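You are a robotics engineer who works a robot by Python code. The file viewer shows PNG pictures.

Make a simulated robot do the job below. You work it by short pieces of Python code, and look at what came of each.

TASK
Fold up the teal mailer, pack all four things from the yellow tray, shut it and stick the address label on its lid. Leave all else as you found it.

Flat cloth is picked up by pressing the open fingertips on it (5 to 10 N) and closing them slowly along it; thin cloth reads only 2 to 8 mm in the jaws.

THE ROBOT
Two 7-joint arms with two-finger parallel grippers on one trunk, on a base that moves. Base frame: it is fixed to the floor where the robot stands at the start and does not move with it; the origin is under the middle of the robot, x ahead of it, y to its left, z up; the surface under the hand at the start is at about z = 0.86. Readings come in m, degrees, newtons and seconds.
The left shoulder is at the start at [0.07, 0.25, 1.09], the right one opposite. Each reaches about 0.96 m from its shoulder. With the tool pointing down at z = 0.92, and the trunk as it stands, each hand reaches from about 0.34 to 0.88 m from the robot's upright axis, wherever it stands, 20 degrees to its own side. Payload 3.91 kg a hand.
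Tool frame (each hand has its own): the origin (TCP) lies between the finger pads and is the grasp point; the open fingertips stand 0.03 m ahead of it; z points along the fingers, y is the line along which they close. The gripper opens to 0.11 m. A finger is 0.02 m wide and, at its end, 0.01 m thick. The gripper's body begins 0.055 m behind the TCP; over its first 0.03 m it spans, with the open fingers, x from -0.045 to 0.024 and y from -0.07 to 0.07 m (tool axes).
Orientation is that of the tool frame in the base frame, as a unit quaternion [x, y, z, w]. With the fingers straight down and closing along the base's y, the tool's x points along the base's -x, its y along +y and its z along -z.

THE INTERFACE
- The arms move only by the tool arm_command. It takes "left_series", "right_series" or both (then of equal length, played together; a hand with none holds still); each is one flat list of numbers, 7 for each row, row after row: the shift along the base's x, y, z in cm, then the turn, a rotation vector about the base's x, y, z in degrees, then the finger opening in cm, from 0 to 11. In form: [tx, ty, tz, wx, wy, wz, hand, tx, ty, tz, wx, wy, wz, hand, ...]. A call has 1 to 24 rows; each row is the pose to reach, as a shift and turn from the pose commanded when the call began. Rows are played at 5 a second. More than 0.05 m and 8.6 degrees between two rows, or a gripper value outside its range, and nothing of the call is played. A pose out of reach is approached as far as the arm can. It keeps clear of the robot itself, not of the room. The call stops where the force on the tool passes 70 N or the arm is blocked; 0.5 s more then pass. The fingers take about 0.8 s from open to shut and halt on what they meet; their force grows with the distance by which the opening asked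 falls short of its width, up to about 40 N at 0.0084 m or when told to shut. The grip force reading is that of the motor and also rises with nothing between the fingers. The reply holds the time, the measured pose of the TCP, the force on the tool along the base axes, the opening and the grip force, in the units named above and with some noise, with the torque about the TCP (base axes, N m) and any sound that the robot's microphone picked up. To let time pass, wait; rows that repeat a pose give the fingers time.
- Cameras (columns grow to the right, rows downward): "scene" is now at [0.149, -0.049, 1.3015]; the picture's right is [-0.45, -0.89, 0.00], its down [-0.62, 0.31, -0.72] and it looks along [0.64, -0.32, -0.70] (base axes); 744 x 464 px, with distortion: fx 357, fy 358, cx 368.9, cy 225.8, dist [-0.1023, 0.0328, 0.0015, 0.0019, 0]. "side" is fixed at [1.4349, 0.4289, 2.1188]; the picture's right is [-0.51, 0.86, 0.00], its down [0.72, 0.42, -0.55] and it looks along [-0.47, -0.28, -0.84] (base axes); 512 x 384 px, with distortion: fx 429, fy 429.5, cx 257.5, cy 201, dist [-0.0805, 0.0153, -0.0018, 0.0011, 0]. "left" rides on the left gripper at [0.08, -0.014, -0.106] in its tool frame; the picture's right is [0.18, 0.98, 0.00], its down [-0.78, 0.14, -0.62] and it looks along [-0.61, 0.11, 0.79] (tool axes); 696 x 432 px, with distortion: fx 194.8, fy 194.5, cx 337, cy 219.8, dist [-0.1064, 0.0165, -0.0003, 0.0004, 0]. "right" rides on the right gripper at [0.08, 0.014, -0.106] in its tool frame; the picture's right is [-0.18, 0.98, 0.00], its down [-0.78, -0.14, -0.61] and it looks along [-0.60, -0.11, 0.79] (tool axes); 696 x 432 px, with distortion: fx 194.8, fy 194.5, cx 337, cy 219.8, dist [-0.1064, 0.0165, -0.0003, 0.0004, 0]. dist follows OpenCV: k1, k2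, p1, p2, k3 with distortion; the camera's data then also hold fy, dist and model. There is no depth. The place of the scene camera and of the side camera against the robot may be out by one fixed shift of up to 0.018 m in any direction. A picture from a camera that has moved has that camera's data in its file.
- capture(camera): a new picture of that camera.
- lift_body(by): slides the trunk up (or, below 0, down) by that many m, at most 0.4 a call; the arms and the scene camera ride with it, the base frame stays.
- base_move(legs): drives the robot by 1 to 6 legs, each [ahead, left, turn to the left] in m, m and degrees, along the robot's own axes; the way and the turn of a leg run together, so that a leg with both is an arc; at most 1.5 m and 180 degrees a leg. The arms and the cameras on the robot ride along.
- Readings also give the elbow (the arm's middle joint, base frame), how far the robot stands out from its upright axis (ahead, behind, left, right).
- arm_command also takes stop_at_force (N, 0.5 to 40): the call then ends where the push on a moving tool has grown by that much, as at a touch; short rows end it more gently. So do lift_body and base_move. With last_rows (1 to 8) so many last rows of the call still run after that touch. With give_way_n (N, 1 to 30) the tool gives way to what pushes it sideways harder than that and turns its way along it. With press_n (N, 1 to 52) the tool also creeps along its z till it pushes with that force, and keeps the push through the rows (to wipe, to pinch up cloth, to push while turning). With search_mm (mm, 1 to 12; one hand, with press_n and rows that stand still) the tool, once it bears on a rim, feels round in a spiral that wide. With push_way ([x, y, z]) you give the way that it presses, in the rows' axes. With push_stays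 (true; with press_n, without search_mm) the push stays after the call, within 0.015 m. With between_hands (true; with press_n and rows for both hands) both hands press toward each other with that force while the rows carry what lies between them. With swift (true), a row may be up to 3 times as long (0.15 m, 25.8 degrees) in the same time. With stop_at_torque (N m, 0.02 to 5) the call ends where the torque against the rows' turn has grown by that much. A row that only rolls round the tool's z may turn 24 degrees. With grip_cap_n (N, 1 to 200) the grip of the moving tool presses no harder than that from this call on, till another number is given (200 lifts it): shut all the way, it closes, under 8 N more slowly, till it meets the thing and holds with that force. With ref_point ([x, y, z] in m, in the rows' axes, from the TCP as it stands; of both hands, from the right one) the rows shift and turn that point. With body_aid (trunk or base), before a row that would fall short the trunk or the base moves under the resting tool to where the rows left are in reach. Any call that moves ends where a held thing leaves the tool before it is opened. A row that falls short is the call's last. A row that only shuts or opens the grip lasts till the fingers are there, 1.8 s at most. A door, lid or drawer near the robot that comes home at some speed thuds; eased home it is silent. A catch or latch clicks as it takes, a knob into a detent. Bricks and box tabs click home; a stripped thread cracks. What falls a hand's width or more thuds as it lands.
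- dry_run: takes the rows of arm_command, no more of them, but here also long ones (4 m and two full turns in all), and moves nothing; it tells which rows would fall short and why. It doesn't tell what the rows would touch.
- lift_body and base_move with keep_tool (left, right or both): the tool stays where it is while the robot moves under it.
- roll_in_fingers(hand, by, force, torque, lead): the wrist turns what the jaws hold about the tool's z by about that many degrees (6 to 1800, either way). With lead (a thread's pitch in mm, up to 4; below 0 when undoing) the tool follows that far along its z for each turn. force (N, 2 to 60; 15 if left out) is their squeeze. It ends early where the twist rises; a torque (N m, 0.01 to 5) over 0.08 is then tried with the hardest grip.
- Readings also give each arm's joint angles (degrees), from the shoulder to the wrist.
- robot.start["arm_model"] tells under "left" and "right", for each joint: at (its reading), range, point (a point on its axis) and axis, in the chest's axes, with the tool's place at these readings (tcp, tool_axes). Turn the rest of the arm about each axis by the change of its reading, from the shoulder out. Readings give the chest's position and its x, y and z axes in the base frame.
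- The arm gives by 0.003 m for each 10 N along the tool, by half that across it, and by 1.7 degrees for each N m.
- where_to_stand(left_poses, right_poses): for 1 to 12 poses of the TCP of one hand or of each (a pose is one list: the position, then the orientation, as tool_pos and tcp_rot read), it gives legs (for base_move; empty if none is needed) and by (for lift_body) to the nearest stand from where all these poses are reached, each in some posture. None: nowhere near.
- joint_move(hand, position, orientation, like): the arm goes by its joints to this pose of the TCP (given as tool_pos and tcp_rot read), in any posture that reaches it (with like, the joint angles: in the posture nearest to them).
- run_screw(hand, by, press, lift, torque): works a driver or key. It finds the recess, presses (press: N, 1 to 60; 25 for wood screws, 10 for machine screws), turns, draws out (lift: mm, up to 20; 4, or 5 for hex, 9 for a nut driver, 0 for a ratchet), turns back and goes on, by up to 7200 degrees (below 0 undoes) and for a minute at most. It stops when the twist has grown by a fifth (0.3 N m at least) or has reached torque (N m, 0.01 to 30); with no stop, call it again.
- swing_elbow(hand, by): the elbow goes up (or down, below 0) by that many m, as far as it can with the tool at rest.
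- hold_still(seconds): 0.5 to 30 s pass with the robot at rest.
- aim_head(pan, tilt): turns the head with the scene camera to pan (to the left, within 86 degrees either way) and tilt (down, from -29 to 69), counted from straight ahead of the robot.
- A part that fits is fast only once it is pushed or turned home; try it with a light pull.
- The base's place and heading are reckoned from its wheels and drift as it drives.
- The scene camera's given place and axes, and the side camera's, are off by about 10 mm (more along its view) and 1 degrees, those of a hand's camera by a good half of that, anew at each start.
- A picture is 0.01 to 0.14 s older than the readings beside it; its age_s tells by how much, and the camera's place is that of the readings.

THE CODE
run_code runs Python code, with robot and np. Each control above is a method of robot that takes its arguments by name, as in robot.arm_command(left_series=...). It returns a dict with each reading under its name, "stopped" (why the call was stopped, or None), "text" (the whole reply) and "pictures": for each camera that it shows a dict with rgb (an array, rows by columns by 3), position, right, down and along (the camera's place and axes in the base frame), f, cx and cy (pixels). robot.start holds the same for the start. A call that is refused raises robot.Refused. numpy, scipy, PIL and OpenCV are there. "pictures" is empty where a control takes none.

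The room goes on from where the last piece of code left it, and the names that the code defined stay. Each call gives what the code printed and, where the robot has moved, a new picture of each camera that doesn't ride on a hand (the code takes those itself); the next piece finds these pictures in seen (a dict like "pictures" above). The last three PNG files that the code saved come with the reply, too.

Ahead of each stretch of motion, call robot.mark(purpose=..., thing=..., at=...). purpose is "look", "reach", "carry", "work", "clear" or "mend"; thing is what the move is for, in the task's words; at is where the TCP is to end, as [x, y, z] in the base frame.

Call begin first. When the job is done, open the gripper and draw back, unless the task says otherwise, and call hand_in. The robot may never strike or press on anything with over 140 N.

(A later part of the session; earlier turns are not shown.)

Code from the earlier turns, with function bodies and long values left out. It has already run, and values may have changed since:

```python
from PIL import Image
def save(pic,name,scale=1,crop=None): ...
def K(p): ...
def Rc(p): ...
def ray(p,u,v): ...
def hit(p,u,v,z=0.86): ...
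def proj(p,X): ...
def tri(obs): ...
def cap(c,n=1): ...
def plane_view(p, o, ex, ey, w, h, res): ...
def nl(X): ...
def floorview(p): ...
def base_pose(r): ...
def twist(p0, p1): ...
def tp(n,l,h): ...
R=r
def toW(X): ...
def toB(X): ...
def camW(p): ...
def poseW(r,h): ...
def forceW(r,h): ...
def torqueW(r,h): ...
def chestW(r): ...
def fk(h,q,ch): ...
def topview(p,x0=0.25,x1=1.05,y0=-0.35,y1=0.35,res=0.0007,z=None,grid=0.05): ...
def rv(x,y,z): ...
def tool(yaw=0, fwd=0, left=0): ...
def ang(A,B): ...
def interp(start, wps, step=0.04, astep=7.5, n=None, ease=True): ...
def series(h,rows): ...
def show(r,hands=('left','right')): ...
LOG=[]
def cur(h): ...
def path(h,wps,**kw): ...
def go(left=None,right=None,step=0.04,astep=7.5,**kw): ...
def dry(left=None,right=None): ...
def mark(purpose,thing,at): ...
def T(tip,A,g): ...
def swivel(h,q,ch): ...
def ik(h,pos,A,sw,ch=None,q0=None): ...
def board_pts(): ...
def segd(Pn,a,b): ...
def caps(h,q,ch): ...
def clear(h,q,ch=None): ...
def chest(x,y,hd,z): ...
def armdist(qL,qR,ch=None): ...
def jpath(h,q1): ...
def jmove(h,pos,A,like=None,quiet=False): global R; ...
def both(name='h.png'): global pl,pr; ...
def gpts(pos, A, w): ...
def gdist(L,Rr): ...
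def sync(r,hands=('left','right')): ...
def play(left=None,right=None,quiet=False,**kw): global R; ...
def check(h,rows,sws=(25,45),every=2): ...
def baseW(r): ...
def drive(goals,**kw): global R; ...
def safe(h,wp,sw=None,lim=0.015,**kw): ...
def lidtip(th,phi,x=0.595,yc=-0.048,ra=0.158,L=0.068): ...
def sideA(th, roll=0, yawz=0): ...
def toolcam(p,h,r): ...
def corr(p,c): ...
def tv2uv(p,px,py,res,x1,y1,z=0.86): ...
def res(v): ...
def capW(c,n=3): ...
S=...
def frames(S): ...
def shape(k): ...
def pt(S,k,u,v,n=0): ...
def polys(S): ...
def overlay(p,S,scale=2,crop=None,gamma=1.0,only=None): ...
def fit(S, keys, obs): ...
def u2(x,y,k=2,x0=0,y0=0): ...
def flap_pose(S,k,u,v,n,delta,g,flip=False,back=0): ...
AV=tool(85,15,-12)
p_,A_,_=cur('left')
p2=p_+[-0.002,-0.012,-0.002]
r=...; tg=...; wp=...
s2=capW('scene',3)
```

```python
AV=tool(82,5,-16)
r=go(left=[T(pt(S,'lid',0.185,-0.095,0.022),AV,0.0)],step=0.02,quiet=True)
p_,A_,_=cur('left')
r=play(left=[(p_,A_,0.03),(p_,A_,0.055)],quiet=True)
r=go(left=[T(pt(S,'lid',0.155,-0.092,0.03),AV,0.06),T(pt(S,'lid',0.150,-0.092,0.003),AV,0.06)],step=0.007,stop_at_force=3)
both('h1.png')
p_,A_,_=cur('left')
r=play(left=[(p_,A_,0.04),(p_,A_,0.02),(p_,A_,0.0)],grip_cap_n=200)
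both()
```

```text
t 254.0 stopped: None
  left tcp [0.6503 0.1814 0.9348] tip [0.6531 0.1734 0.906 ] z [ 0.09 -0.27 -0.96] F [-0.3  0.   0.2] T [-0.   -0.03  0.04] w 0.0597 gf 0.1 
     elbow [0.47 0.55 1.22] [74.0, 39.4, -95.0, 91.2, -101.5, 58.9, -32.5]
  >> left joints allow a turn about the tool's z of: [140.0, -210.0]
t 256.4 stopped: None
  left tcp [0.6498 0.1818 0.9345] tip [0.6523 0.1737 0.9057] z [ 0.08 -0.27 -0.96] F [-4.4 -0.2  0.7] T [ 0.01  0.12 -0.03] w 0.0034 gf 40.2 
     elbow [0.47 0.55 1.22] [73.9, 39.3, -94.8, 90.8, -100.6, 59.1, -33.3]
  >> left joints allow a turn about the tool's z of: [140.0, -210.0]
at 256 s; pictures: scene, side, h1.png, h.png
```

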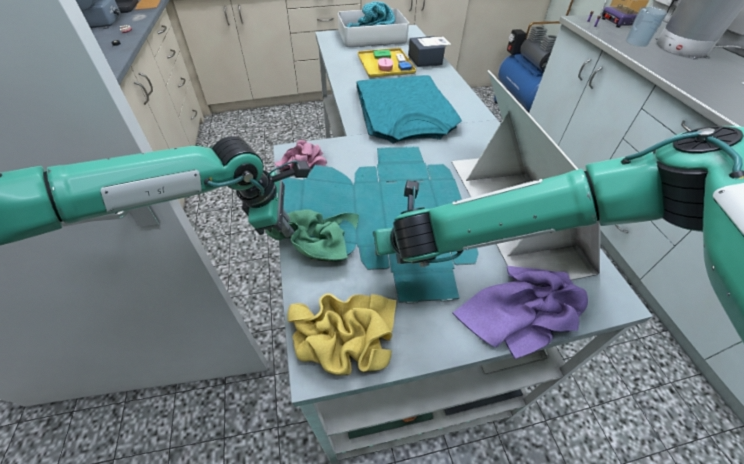

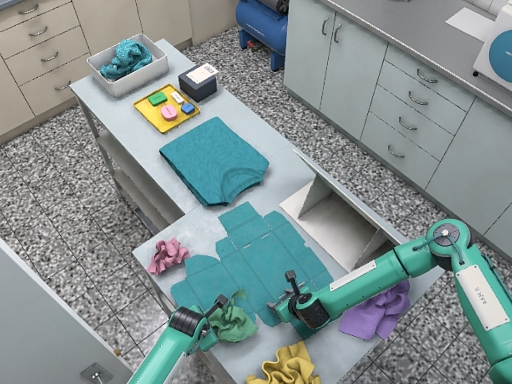

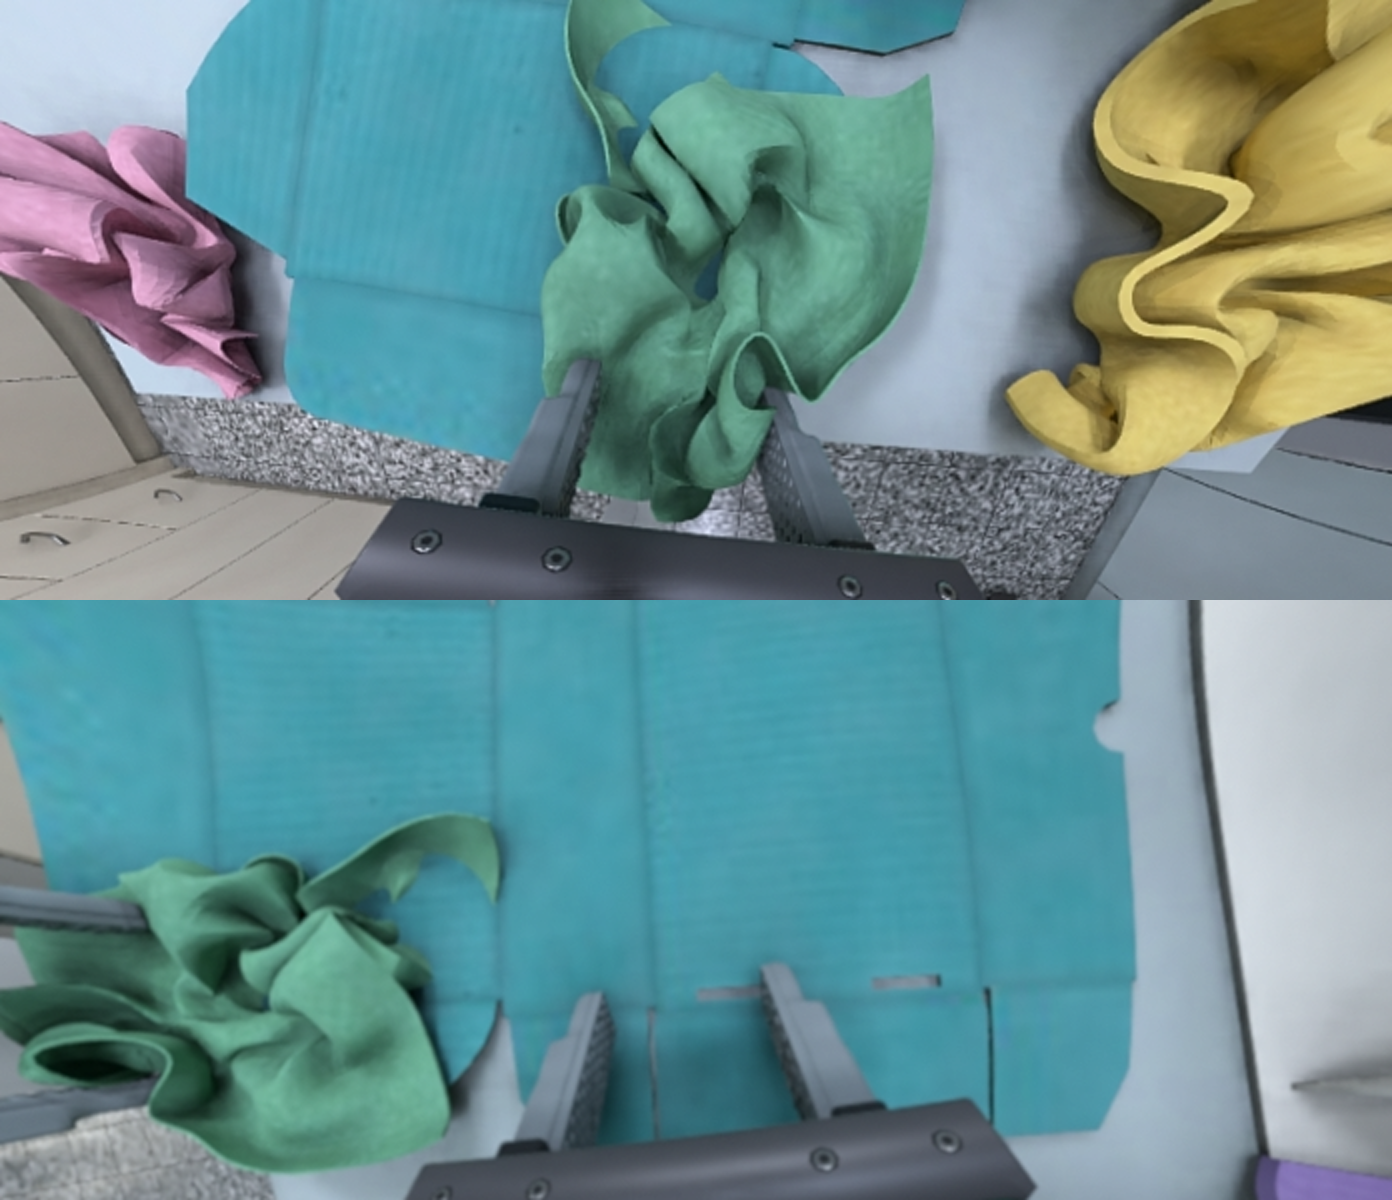

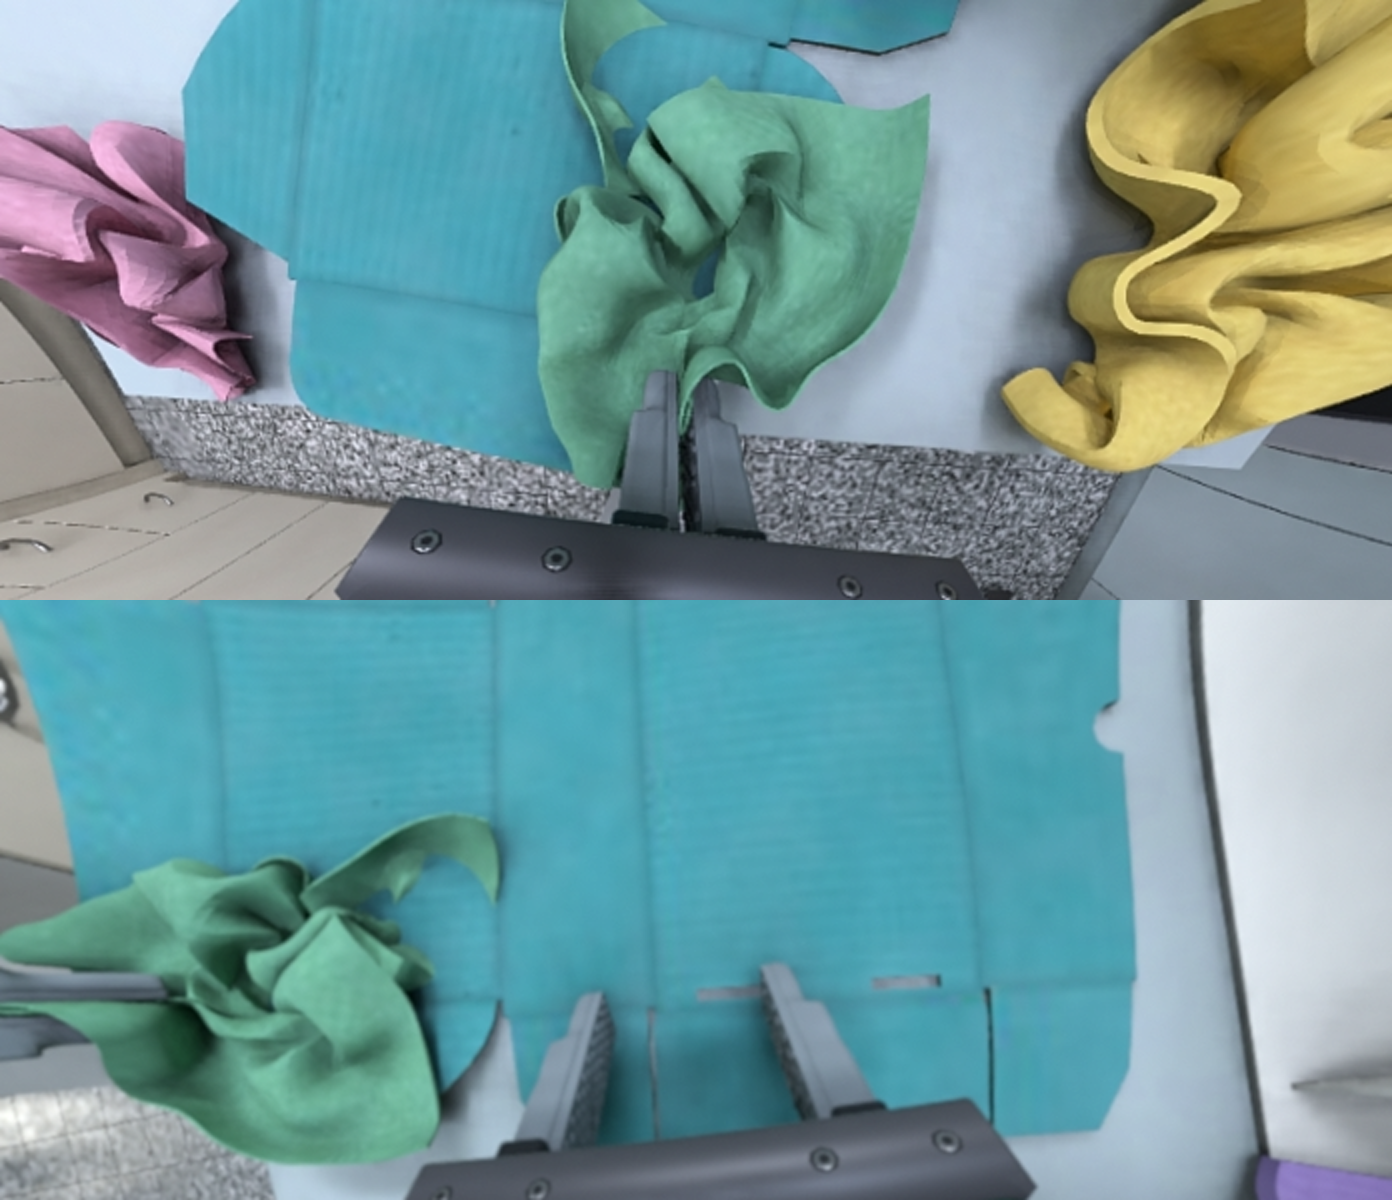

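```python
import inspect
both('a.png')
ps=capW('scene',3); save(ps,'b.png',2)
pd=capW('side',3); save(pd,'c.png',2)
print(cur('left'),cur('right'))
print(S)
```

```text
(array([0.6513, 0.1811, 0.9353]), array([[-0.1506, -0.9848,  0.086 ],
       [-0.9536,  0.1218, -0.2753],
       [ 0.2606, -0.1235, -0.9575]]), 0.0) (array([ 0.5904, -0.0458,  0.8766]), array([[ 0.8131, -0.0465,  0.5803],
       [-0.0416, -0.9989, -0.0217],
       [ 0.5807, -0.0065, -0.8141]]), np.float64(0.06))
{'x': 0.7046371960529146, 'y': -0.11505599311022001, 'yaw': -8.34218494575952, 'z': 0.861, 'roll': 0, 'pitch': 0, 'front': 0, 'back': 0, 'lid': 16.524458369980096, 'tuck': 0, 'dustN': 20, 'dustF': 0, 'eFN': 0, 'eFF': 0, 'eBN': 0, 'eBF': 0, 'sideN': 0, 'sideF': 0, 'innN': 0, 'innF': 0}
at 256 s; pictures: a.png, b.png, c.png
```

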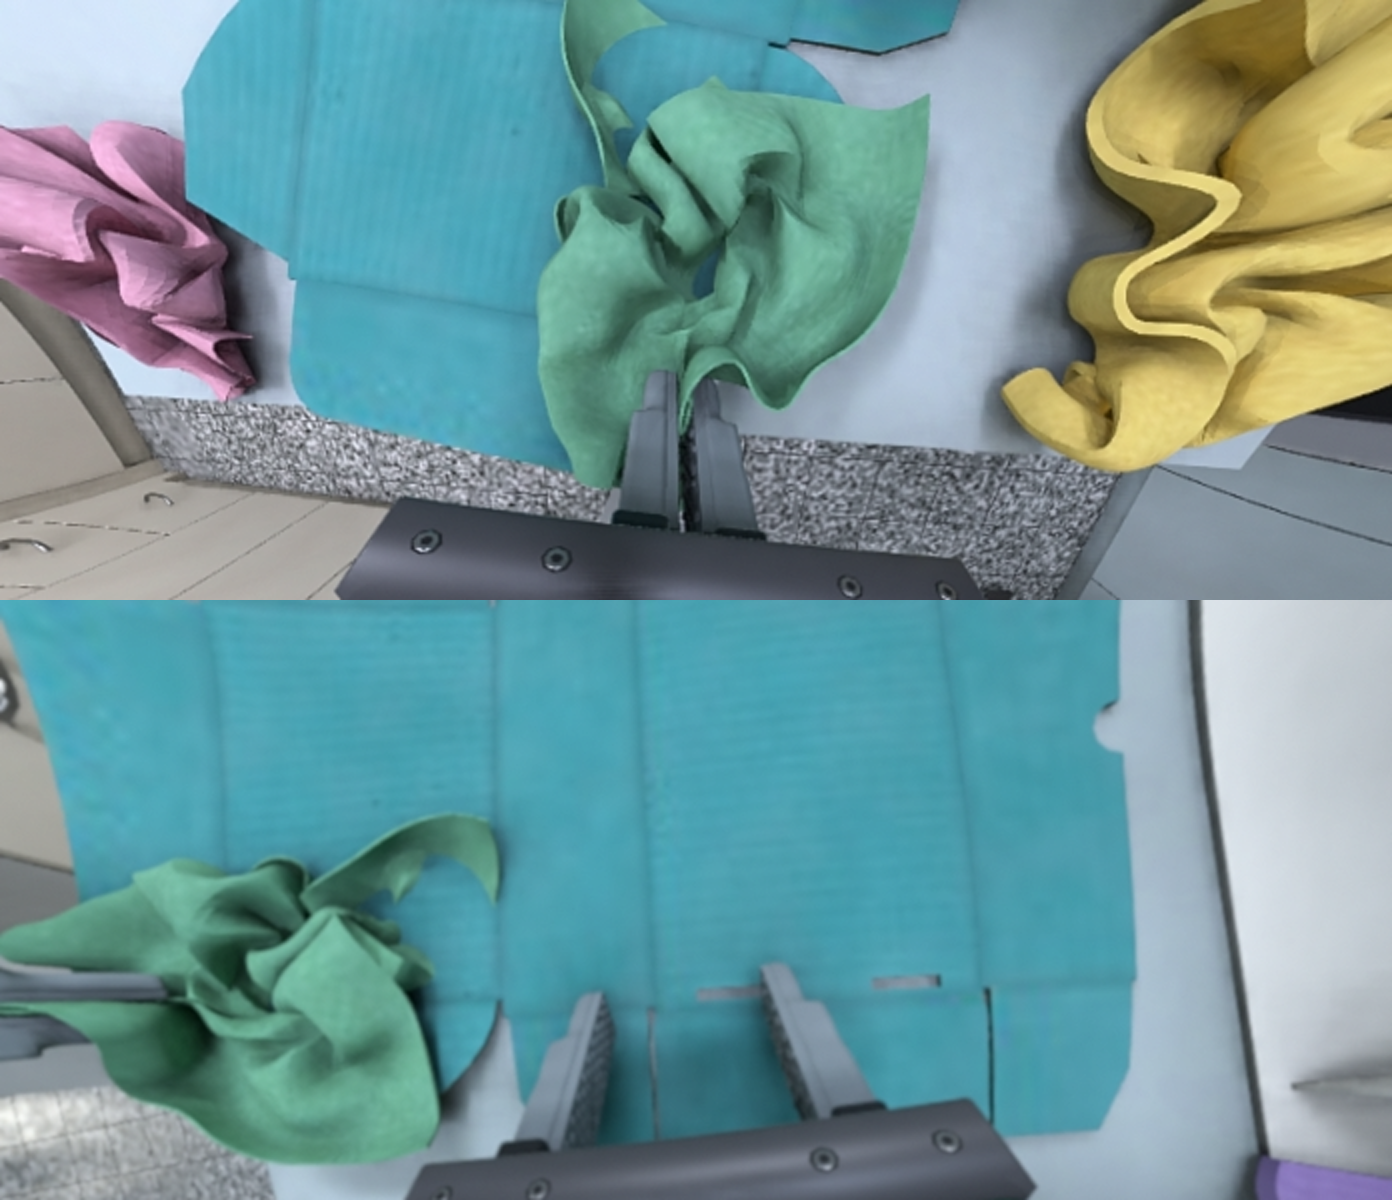

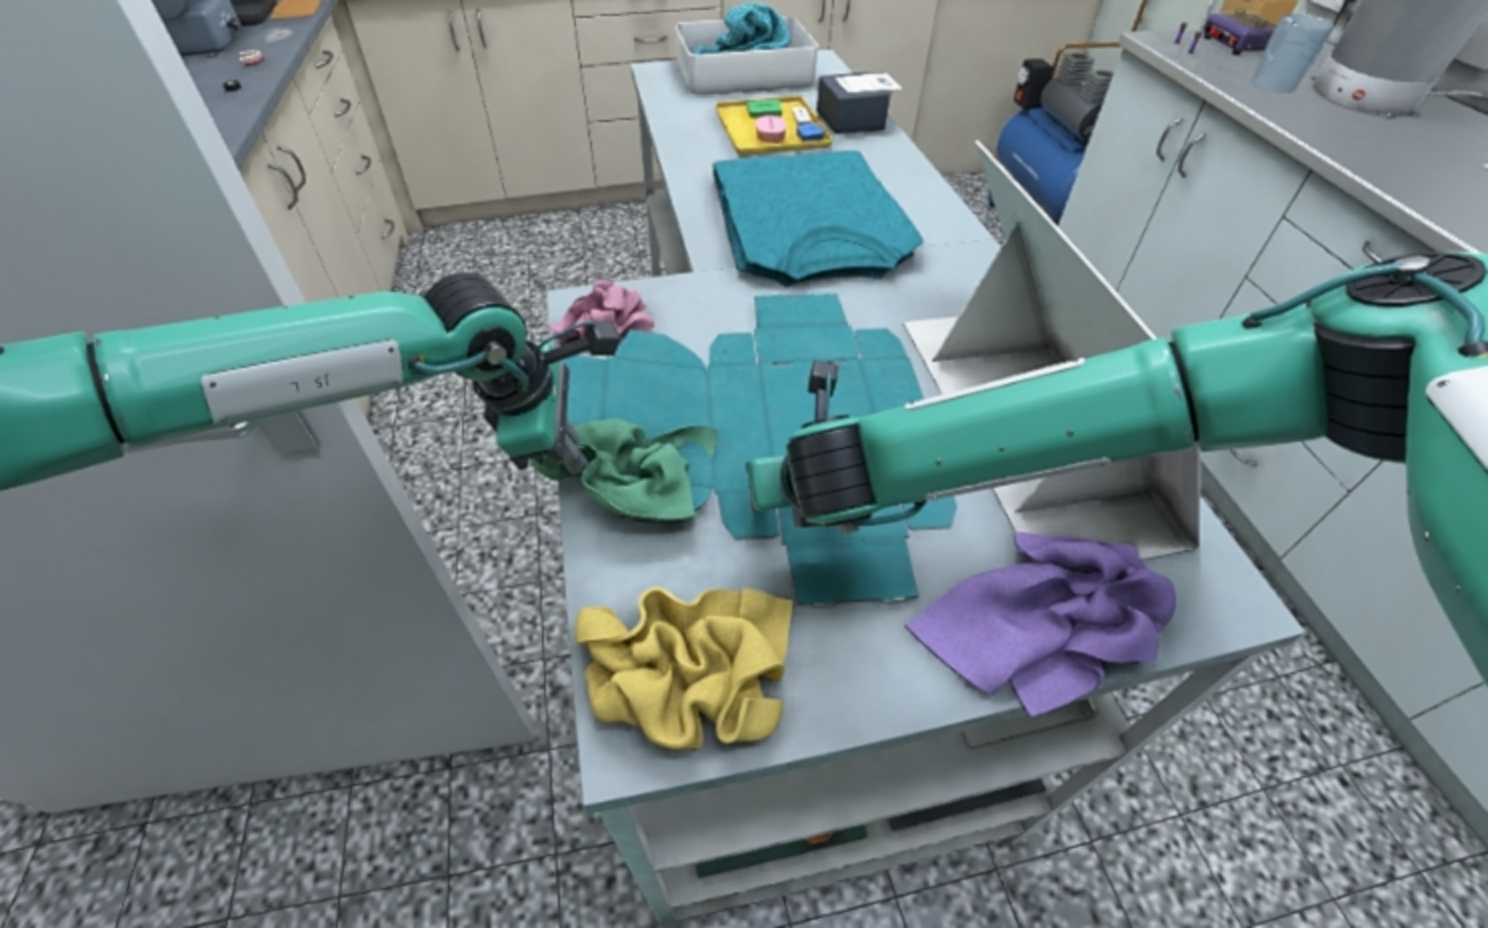

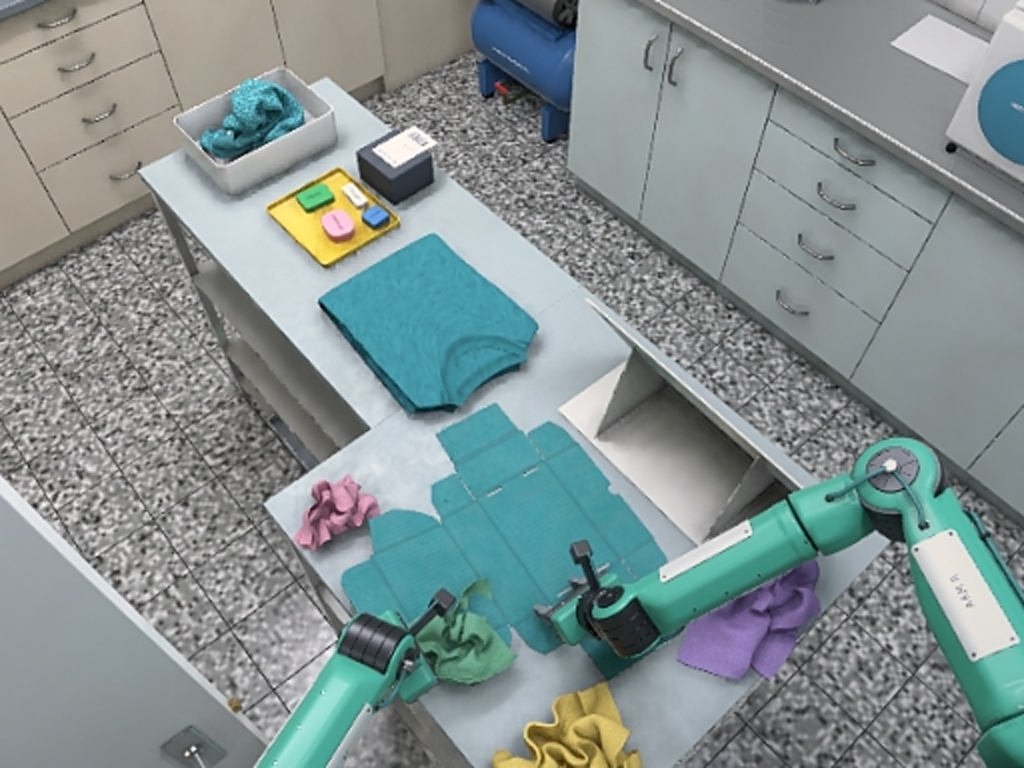

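```python
AV=cur('left')[1]
t1=pt(S,'lid',0.21,-0.102,0.004); t2=pt(S,'lid',0.28,-0.104,0.0)
print(t1,t2)
wp=[T(t1,AV,0),T(t2,AV,0)]
safe('left',wp)
mark('work','green cloth off the mailer',wp[-1][0])
r=go(left=wp,step=0.02,stop_at_force=18)
both('a.png')
```

```text
[0.6523 0.2309 0.9246] [0.6602 0.2987 0.9406]
safe left clear 0.053 ik trouble False q [ 73.  54. -90.  95. -95.  62. -46.]
t 259.0 stopped: stopped in row 4 (left hand): the force on the tool changed by as much as was asked; the commanded pose now lies on the row's line, as far along as the tool got
  left tcp [0.6465 0.2109 0.9437] tip [0.6489 0.2023 0.9151] z [ 0.08 -0.29 -0.95] F [-1.7 -8.7 -2.9] T [-0.18  0.1  -0.08] w 0.0037 gf 39.7 
     elbow [0.45 0.58 1.22] [73.7, 43.9, -93.8, 93.7, -99.3, 58.9, -36.0]
  >> left joints allow a turn about the tool's z of: [130.0, -210.0]
  >> stopped in row 4 (left hand): the force on the tool changed by as much as was asked; the commanded pose now lies on the row's line, as far along as the tool got
at 259 s; pictures: scene, side, a.png
```

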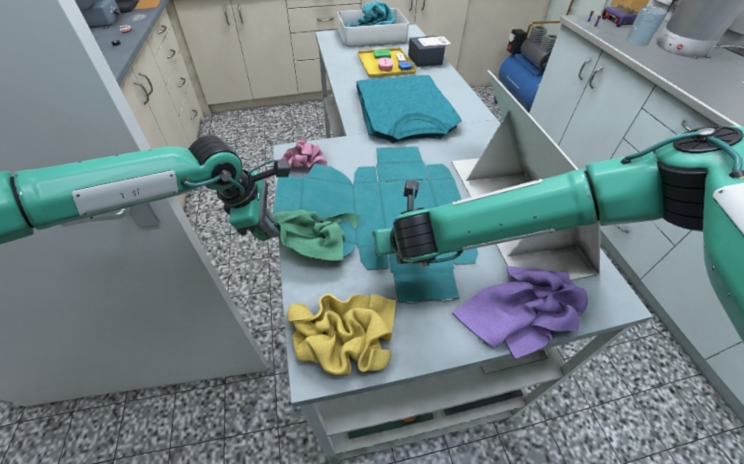

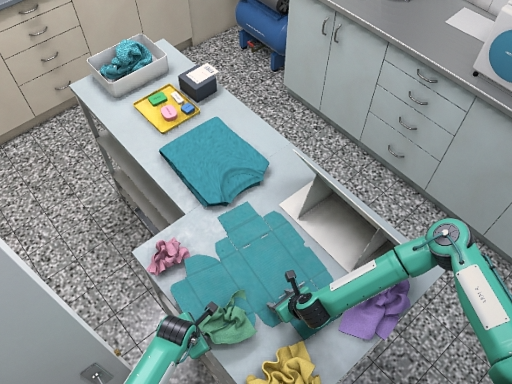

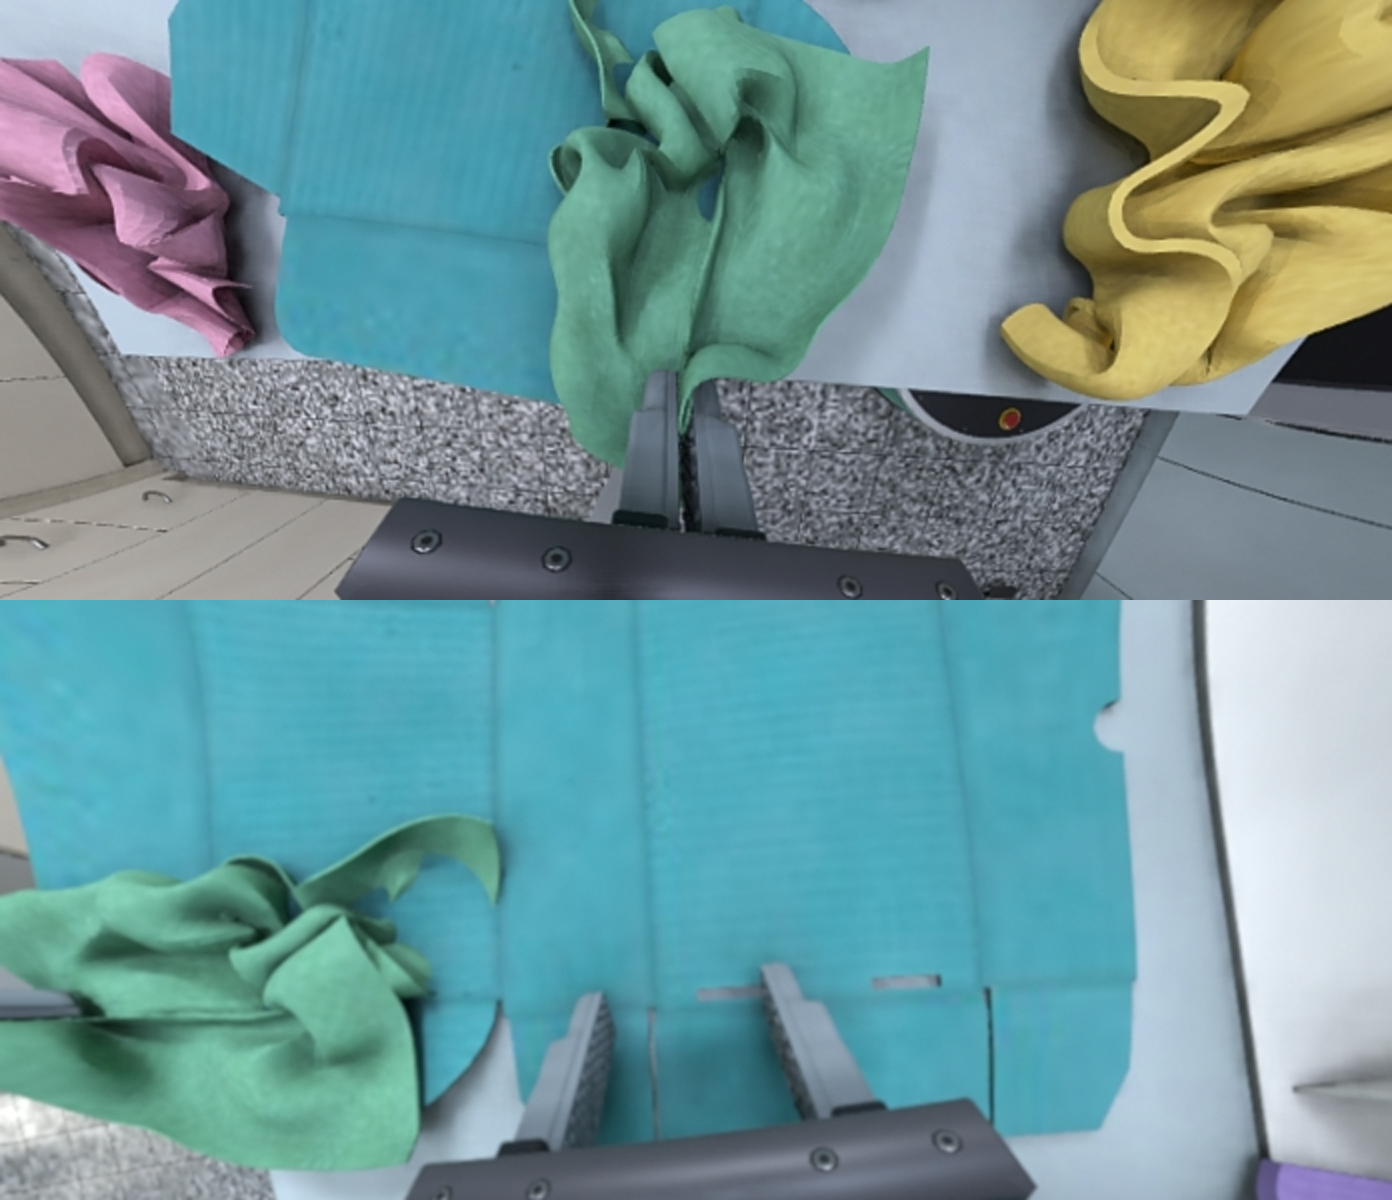

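```python
import time
U=frames(S)['lid'][1]; print(U)
p0=poseW(R,'left')[0]
r=play(left=[cur('left')]*15,press_n=24,push_way=list(U))
p1=poseW(R,'left')[0]; print(p1-p0)
show(R,('right',))
both('a.png')
```

```text
[0.1391 0.9486 0.2844]
t 262.2 stopped: None
  left tcp [0.6484 0.2191 0.9461] tip [0.6507 0.2104 0.9175] z [ 0.08 -0.29 -0.95] F [ -5.4 -22.2  -7.1] T [-0.47  0.14 -0.14] w 0.0037 gf 40.4 
     elbow [0.45 0.58 1.22] [73.7, 45.0, -93.5, 94.0, -98.5, 58.9, -37.2]
  >> left joints allow a turn about the tool's z of: [130.0, -210.0]
[0.002  0.0082 0.0024]
t 262.2 stopped: None
  right tcp [ 0.5897 -0.0439  0.8923] tip [ 0.6074 -0.0442  0.868 ] z [ 0.59 -0.01 -0.81] F [ 1.8  9.1 41.3] T [ 0.14 -0.51 -0.1 ] w 0.0593 gf 0.0 
     elbow [ 0.34 -0.33  1.24] [81.0, 23.9, -118.8, 98.0, -147.5, 53.7, 95.3]
  >> left joints allow a turn about the tool's z of: [130.0, -210.0]
at 262 s; pictures: scene, side, a.png
```

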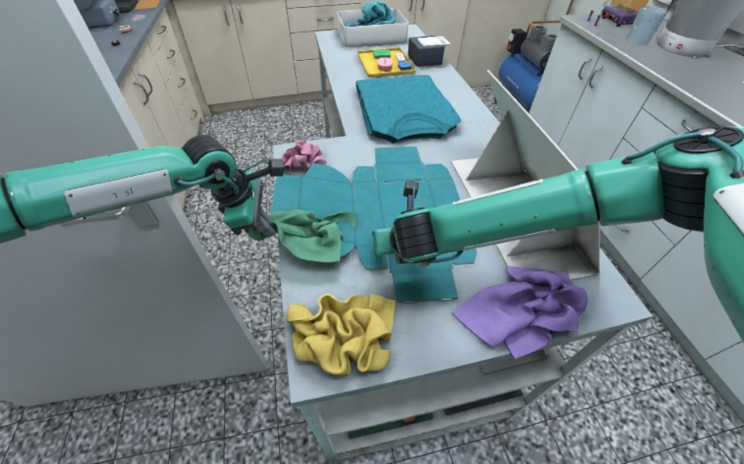

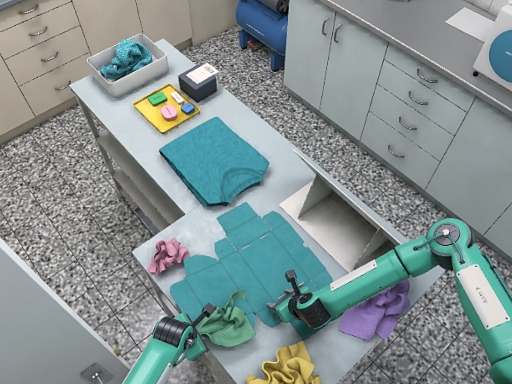

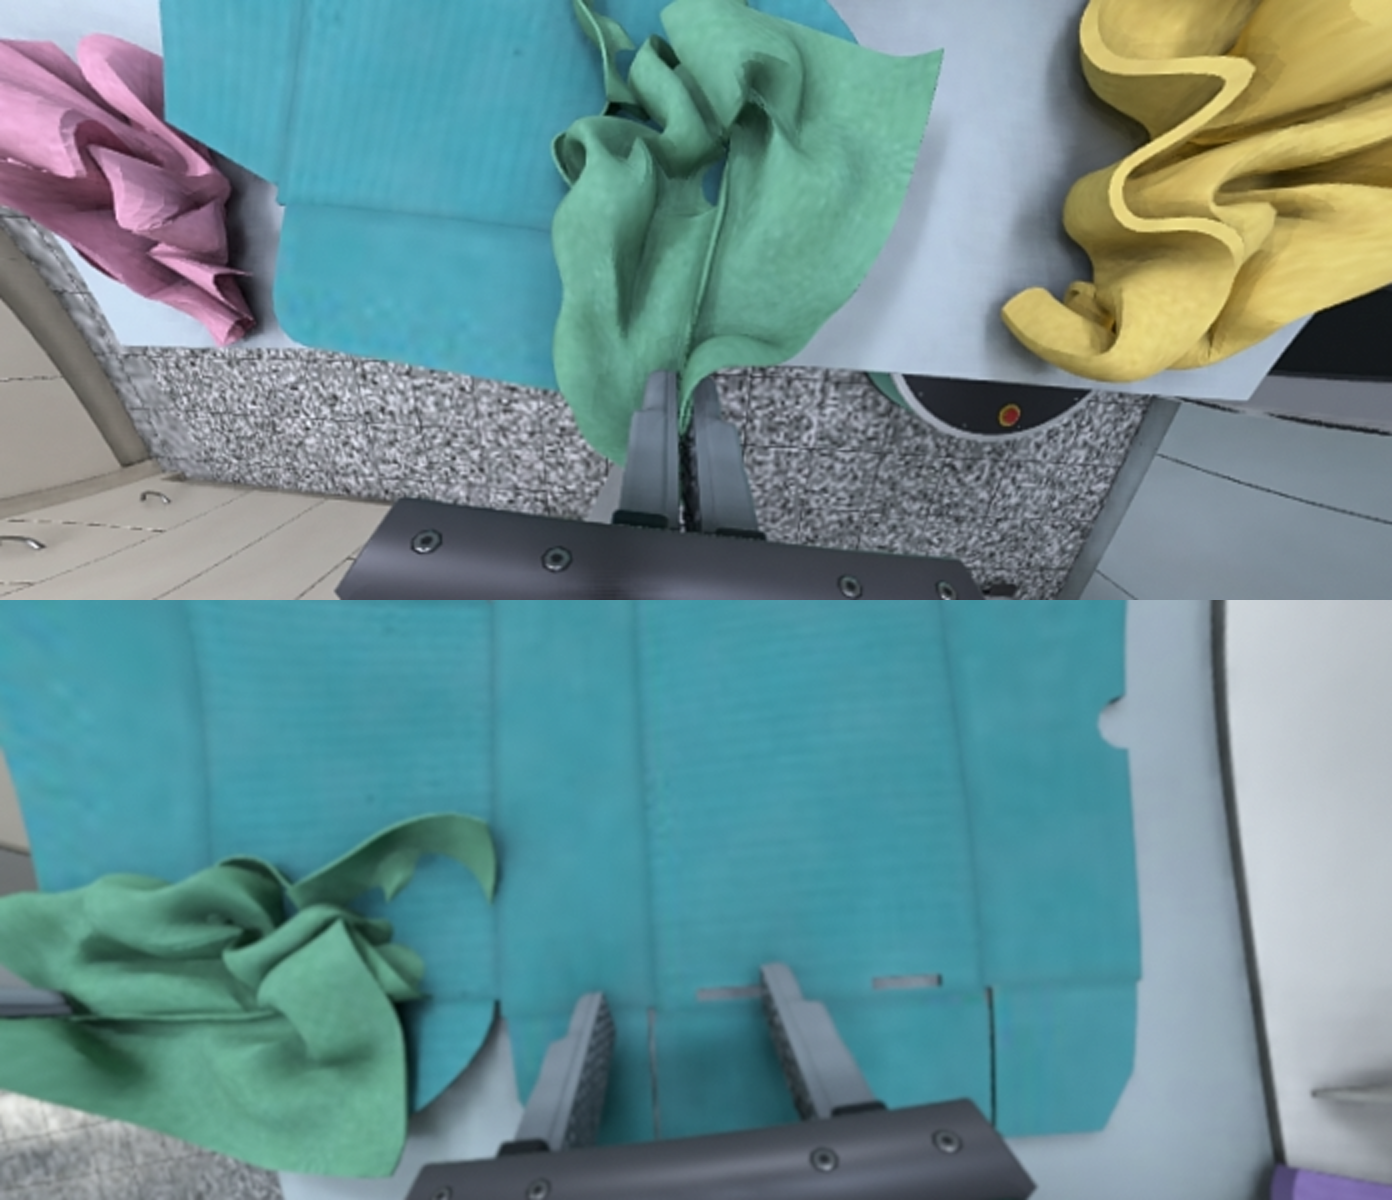

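```python
import os,glob
for f in sorted(glob.glob('*.png'),key=os.path.getmtime): print(f,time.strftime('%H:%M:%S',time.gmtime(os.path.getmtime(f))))
print(os.getcwd(),len(LOG),[ (i,list(r['pictures'].keys())) for i,r in enumerate(LOG) if r.get('pictures')][-5:])
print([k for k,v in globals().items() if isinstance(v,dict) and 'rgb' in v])
pl=capW('left',4); pr=capW('right',4)
save(pl,'a.png',5,(290,20,440,200))
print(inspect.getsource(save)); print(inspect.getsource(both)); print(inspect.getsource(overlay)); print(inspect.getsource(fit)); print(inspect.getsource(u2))
```

```text
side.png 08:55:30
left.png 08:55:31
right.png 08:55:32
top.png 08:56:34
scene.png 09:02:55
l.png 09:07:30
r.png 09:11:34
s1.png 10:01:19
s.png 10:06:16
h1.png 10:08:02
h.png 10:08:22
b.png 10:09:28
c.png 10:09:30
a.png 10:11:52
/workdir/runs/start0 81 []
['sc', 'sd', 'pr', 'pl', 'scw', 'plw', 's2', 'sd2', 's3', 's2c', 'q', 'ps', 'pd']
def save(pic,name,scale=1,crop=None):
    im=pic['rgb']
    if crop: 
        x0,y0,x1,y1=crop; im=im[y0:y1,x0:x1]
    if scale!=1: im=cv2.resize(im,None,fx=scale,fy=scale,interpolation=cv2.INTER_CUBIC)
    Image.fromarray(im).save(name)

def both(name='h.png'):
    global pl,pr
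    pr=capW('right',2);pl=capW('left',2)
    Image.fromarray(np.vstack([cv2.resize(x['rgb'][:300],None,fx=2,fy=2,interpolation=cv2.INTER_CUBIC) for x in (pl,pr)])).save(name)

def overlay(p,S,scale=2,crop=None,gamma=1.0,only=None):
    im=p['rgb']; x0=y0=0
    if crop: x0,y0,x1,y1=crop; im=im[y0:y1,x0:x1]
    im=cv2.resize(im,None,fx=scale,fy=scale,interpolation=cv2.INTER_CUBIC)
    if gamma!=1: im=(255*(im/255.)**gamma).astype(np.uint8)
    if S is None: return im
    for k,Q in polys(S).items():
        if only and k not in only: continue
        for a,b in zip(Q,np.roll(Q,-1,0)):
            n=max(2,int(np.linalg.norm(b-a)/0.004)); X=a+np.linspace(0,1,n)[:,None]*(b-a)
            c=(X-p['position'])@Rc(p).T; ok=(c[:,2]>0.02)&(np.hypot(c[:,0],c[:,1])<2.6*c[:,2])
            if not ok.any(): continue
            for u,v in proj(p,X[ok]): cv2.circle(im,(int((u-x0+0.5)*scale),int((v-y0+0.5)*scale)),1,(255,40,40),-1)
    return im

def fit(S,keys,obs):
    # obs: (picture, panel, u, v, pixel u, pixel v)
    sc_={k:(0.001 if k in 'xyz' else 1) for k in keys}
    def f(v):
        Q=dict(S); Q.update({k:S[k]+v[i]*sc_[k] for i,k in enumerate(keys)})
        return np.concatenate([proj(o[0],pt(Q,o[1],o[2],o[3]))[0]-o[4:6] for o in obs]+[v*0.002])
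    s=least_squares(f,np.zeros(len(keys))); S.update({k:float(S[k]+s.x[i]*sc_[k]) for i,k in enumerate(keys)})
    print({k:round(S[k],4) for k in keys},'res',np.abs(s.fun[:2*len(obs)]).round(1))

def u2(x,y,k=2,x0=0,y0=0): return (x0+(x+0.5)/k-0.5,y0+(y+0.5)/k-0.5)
at 262 s; pictures: a.png
```

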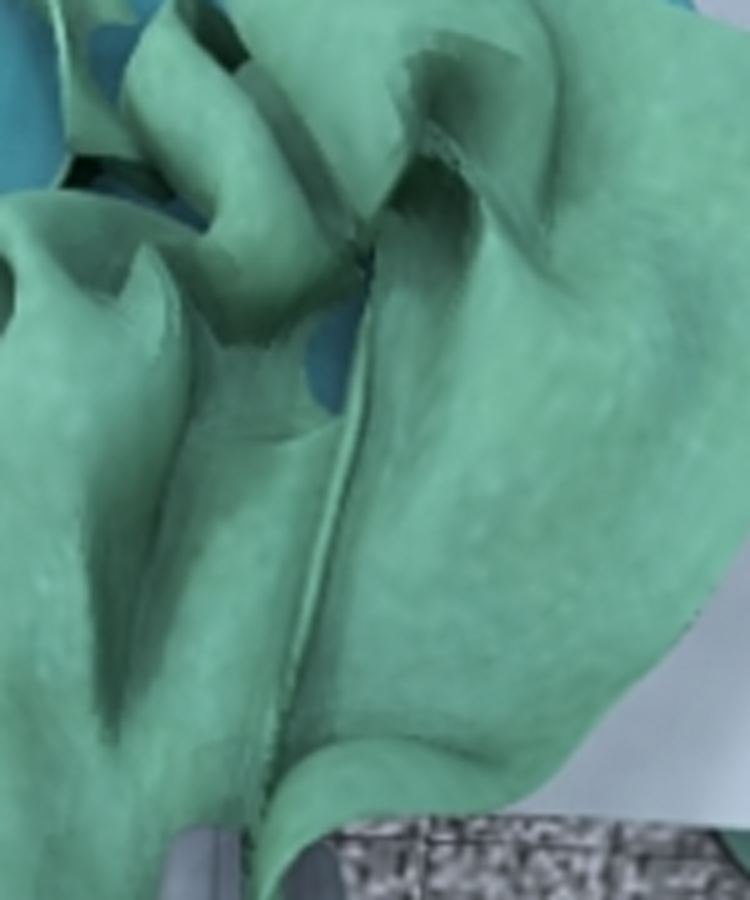

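View /workdir/runs/start0/s1.png

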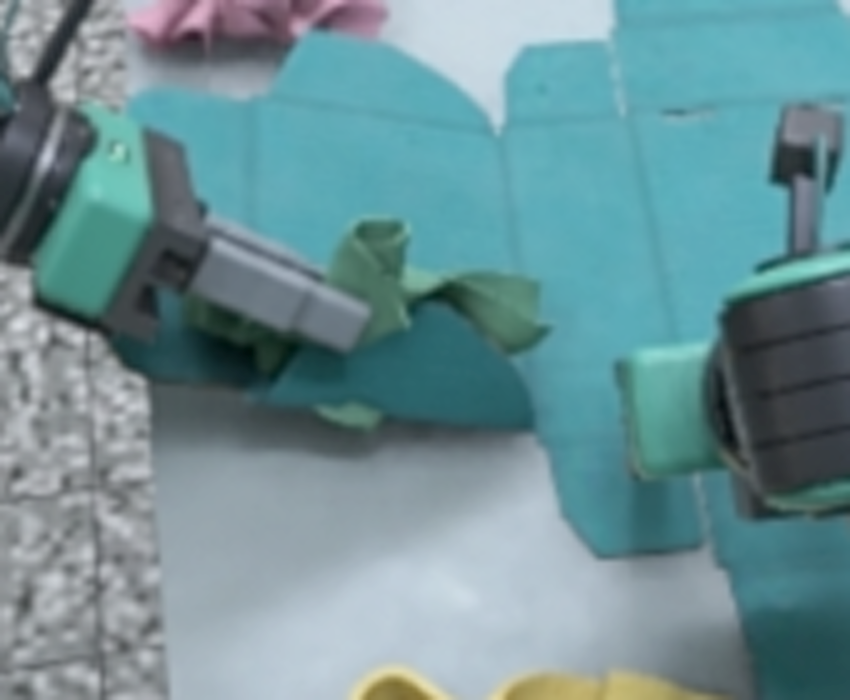

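```python
im1=overlay(pl,S,3,(60,0,500,260)); im2=overlay(pr,S,3,(0,0,440,300))
Image.fromarray(np.vstack([im1,im2])).save('a.png')
def onpanel(p,k,px,n=0):
    o,U,V,N=frames(S)[k]; a=hit(p,px[0],px[1],0.86); d=a-p['position']; t=((o+n*N-p['position'])@N)/(d@N); X=p['position']+t*d
    return np.array([(X-o)@U,(X-o)@V]).round(4)
for nm,px in (('ridge end',(370,265)),('blue near',(335,410)),('blue left',(305,365)),('crease mark',(260,440)),('mark l',(190,435))):
    print(nm,onpanel(pl,'lid',u2(*px,5,290,20)))
```

```text
ridge end [ 0.0866 -0.0991]
blue near [ 0.1113 -0.0982]
blue left [ 0.1051 -0.0922]
crease mark [ 0.1184 -0.0876]
mark l [ 0.1197 -0.0767]
at 262 s; pictures: a.png
```

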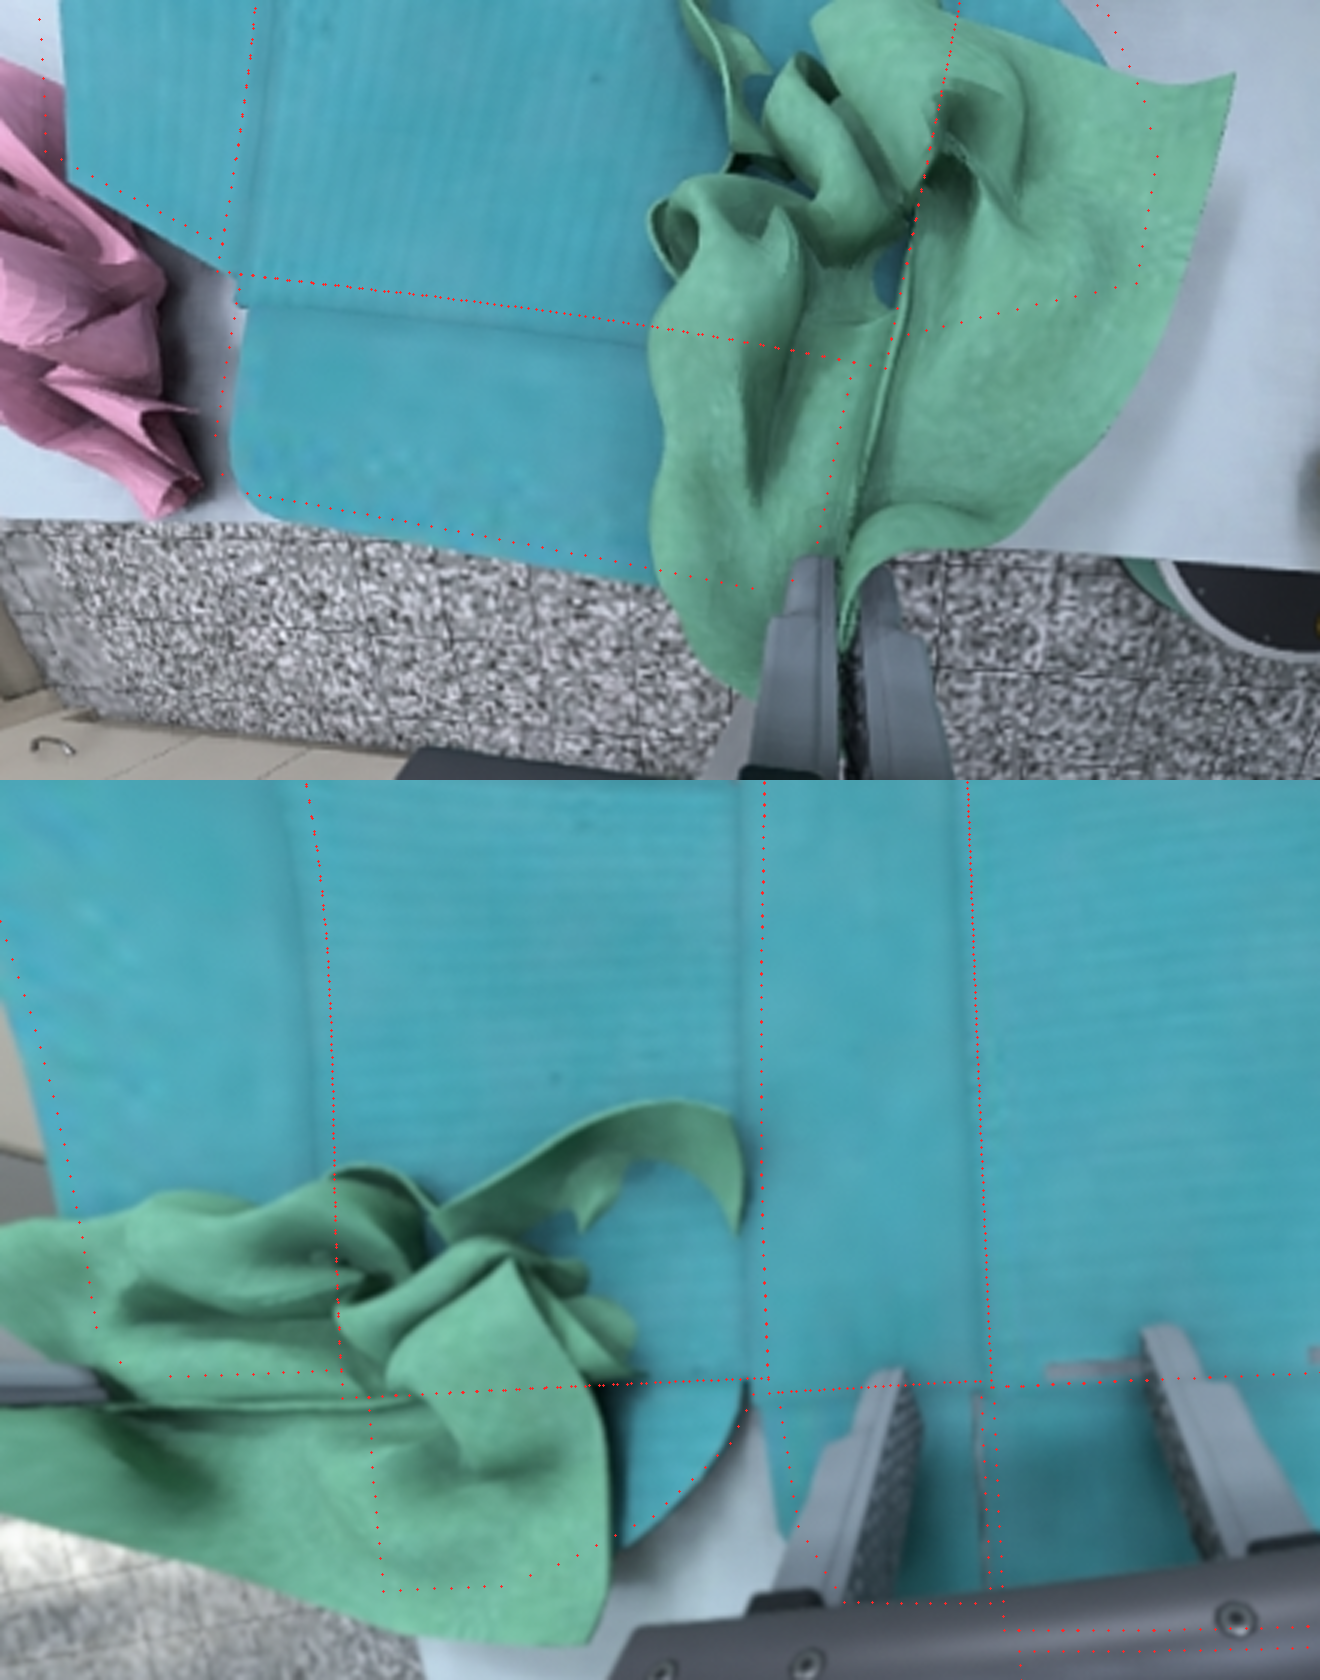

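```python
mark('work','green cloth off the mailer',cur('left')[0])
p,A_,g=cur('left'); pm=poseW(R,'left')[0]
r=go(left=[(pm-0.028*U+[0,0,0.004],AV,0)])
both('a.png')
Image.fromarray(np.vstack([overlay(pl,S,3,(60,0,500,260)),overlay(pr,S,3,(150,0,590,300))])).save('a.png')
```

```text
t 263.5 stopped: None
  left tcp [0.6437 0.1915 0.9421] tip [0.6466 0.1837 0.9133] z [ 0.1  -0.26 -0.96] F [-0.8 -0.6  0. ] T [-0.03  0.   -0.02] w 0.0037 gf 40.5 
     elbow [0.46 0.56 1.22] [73.9, 41.0, -94.2, 93.4, -102.4, 60.3, -31.5]
  >> left joints allow a turn about the tool's z of: [140.0, -210.0]
at 264 s; pictures: scene, side, a.png
```

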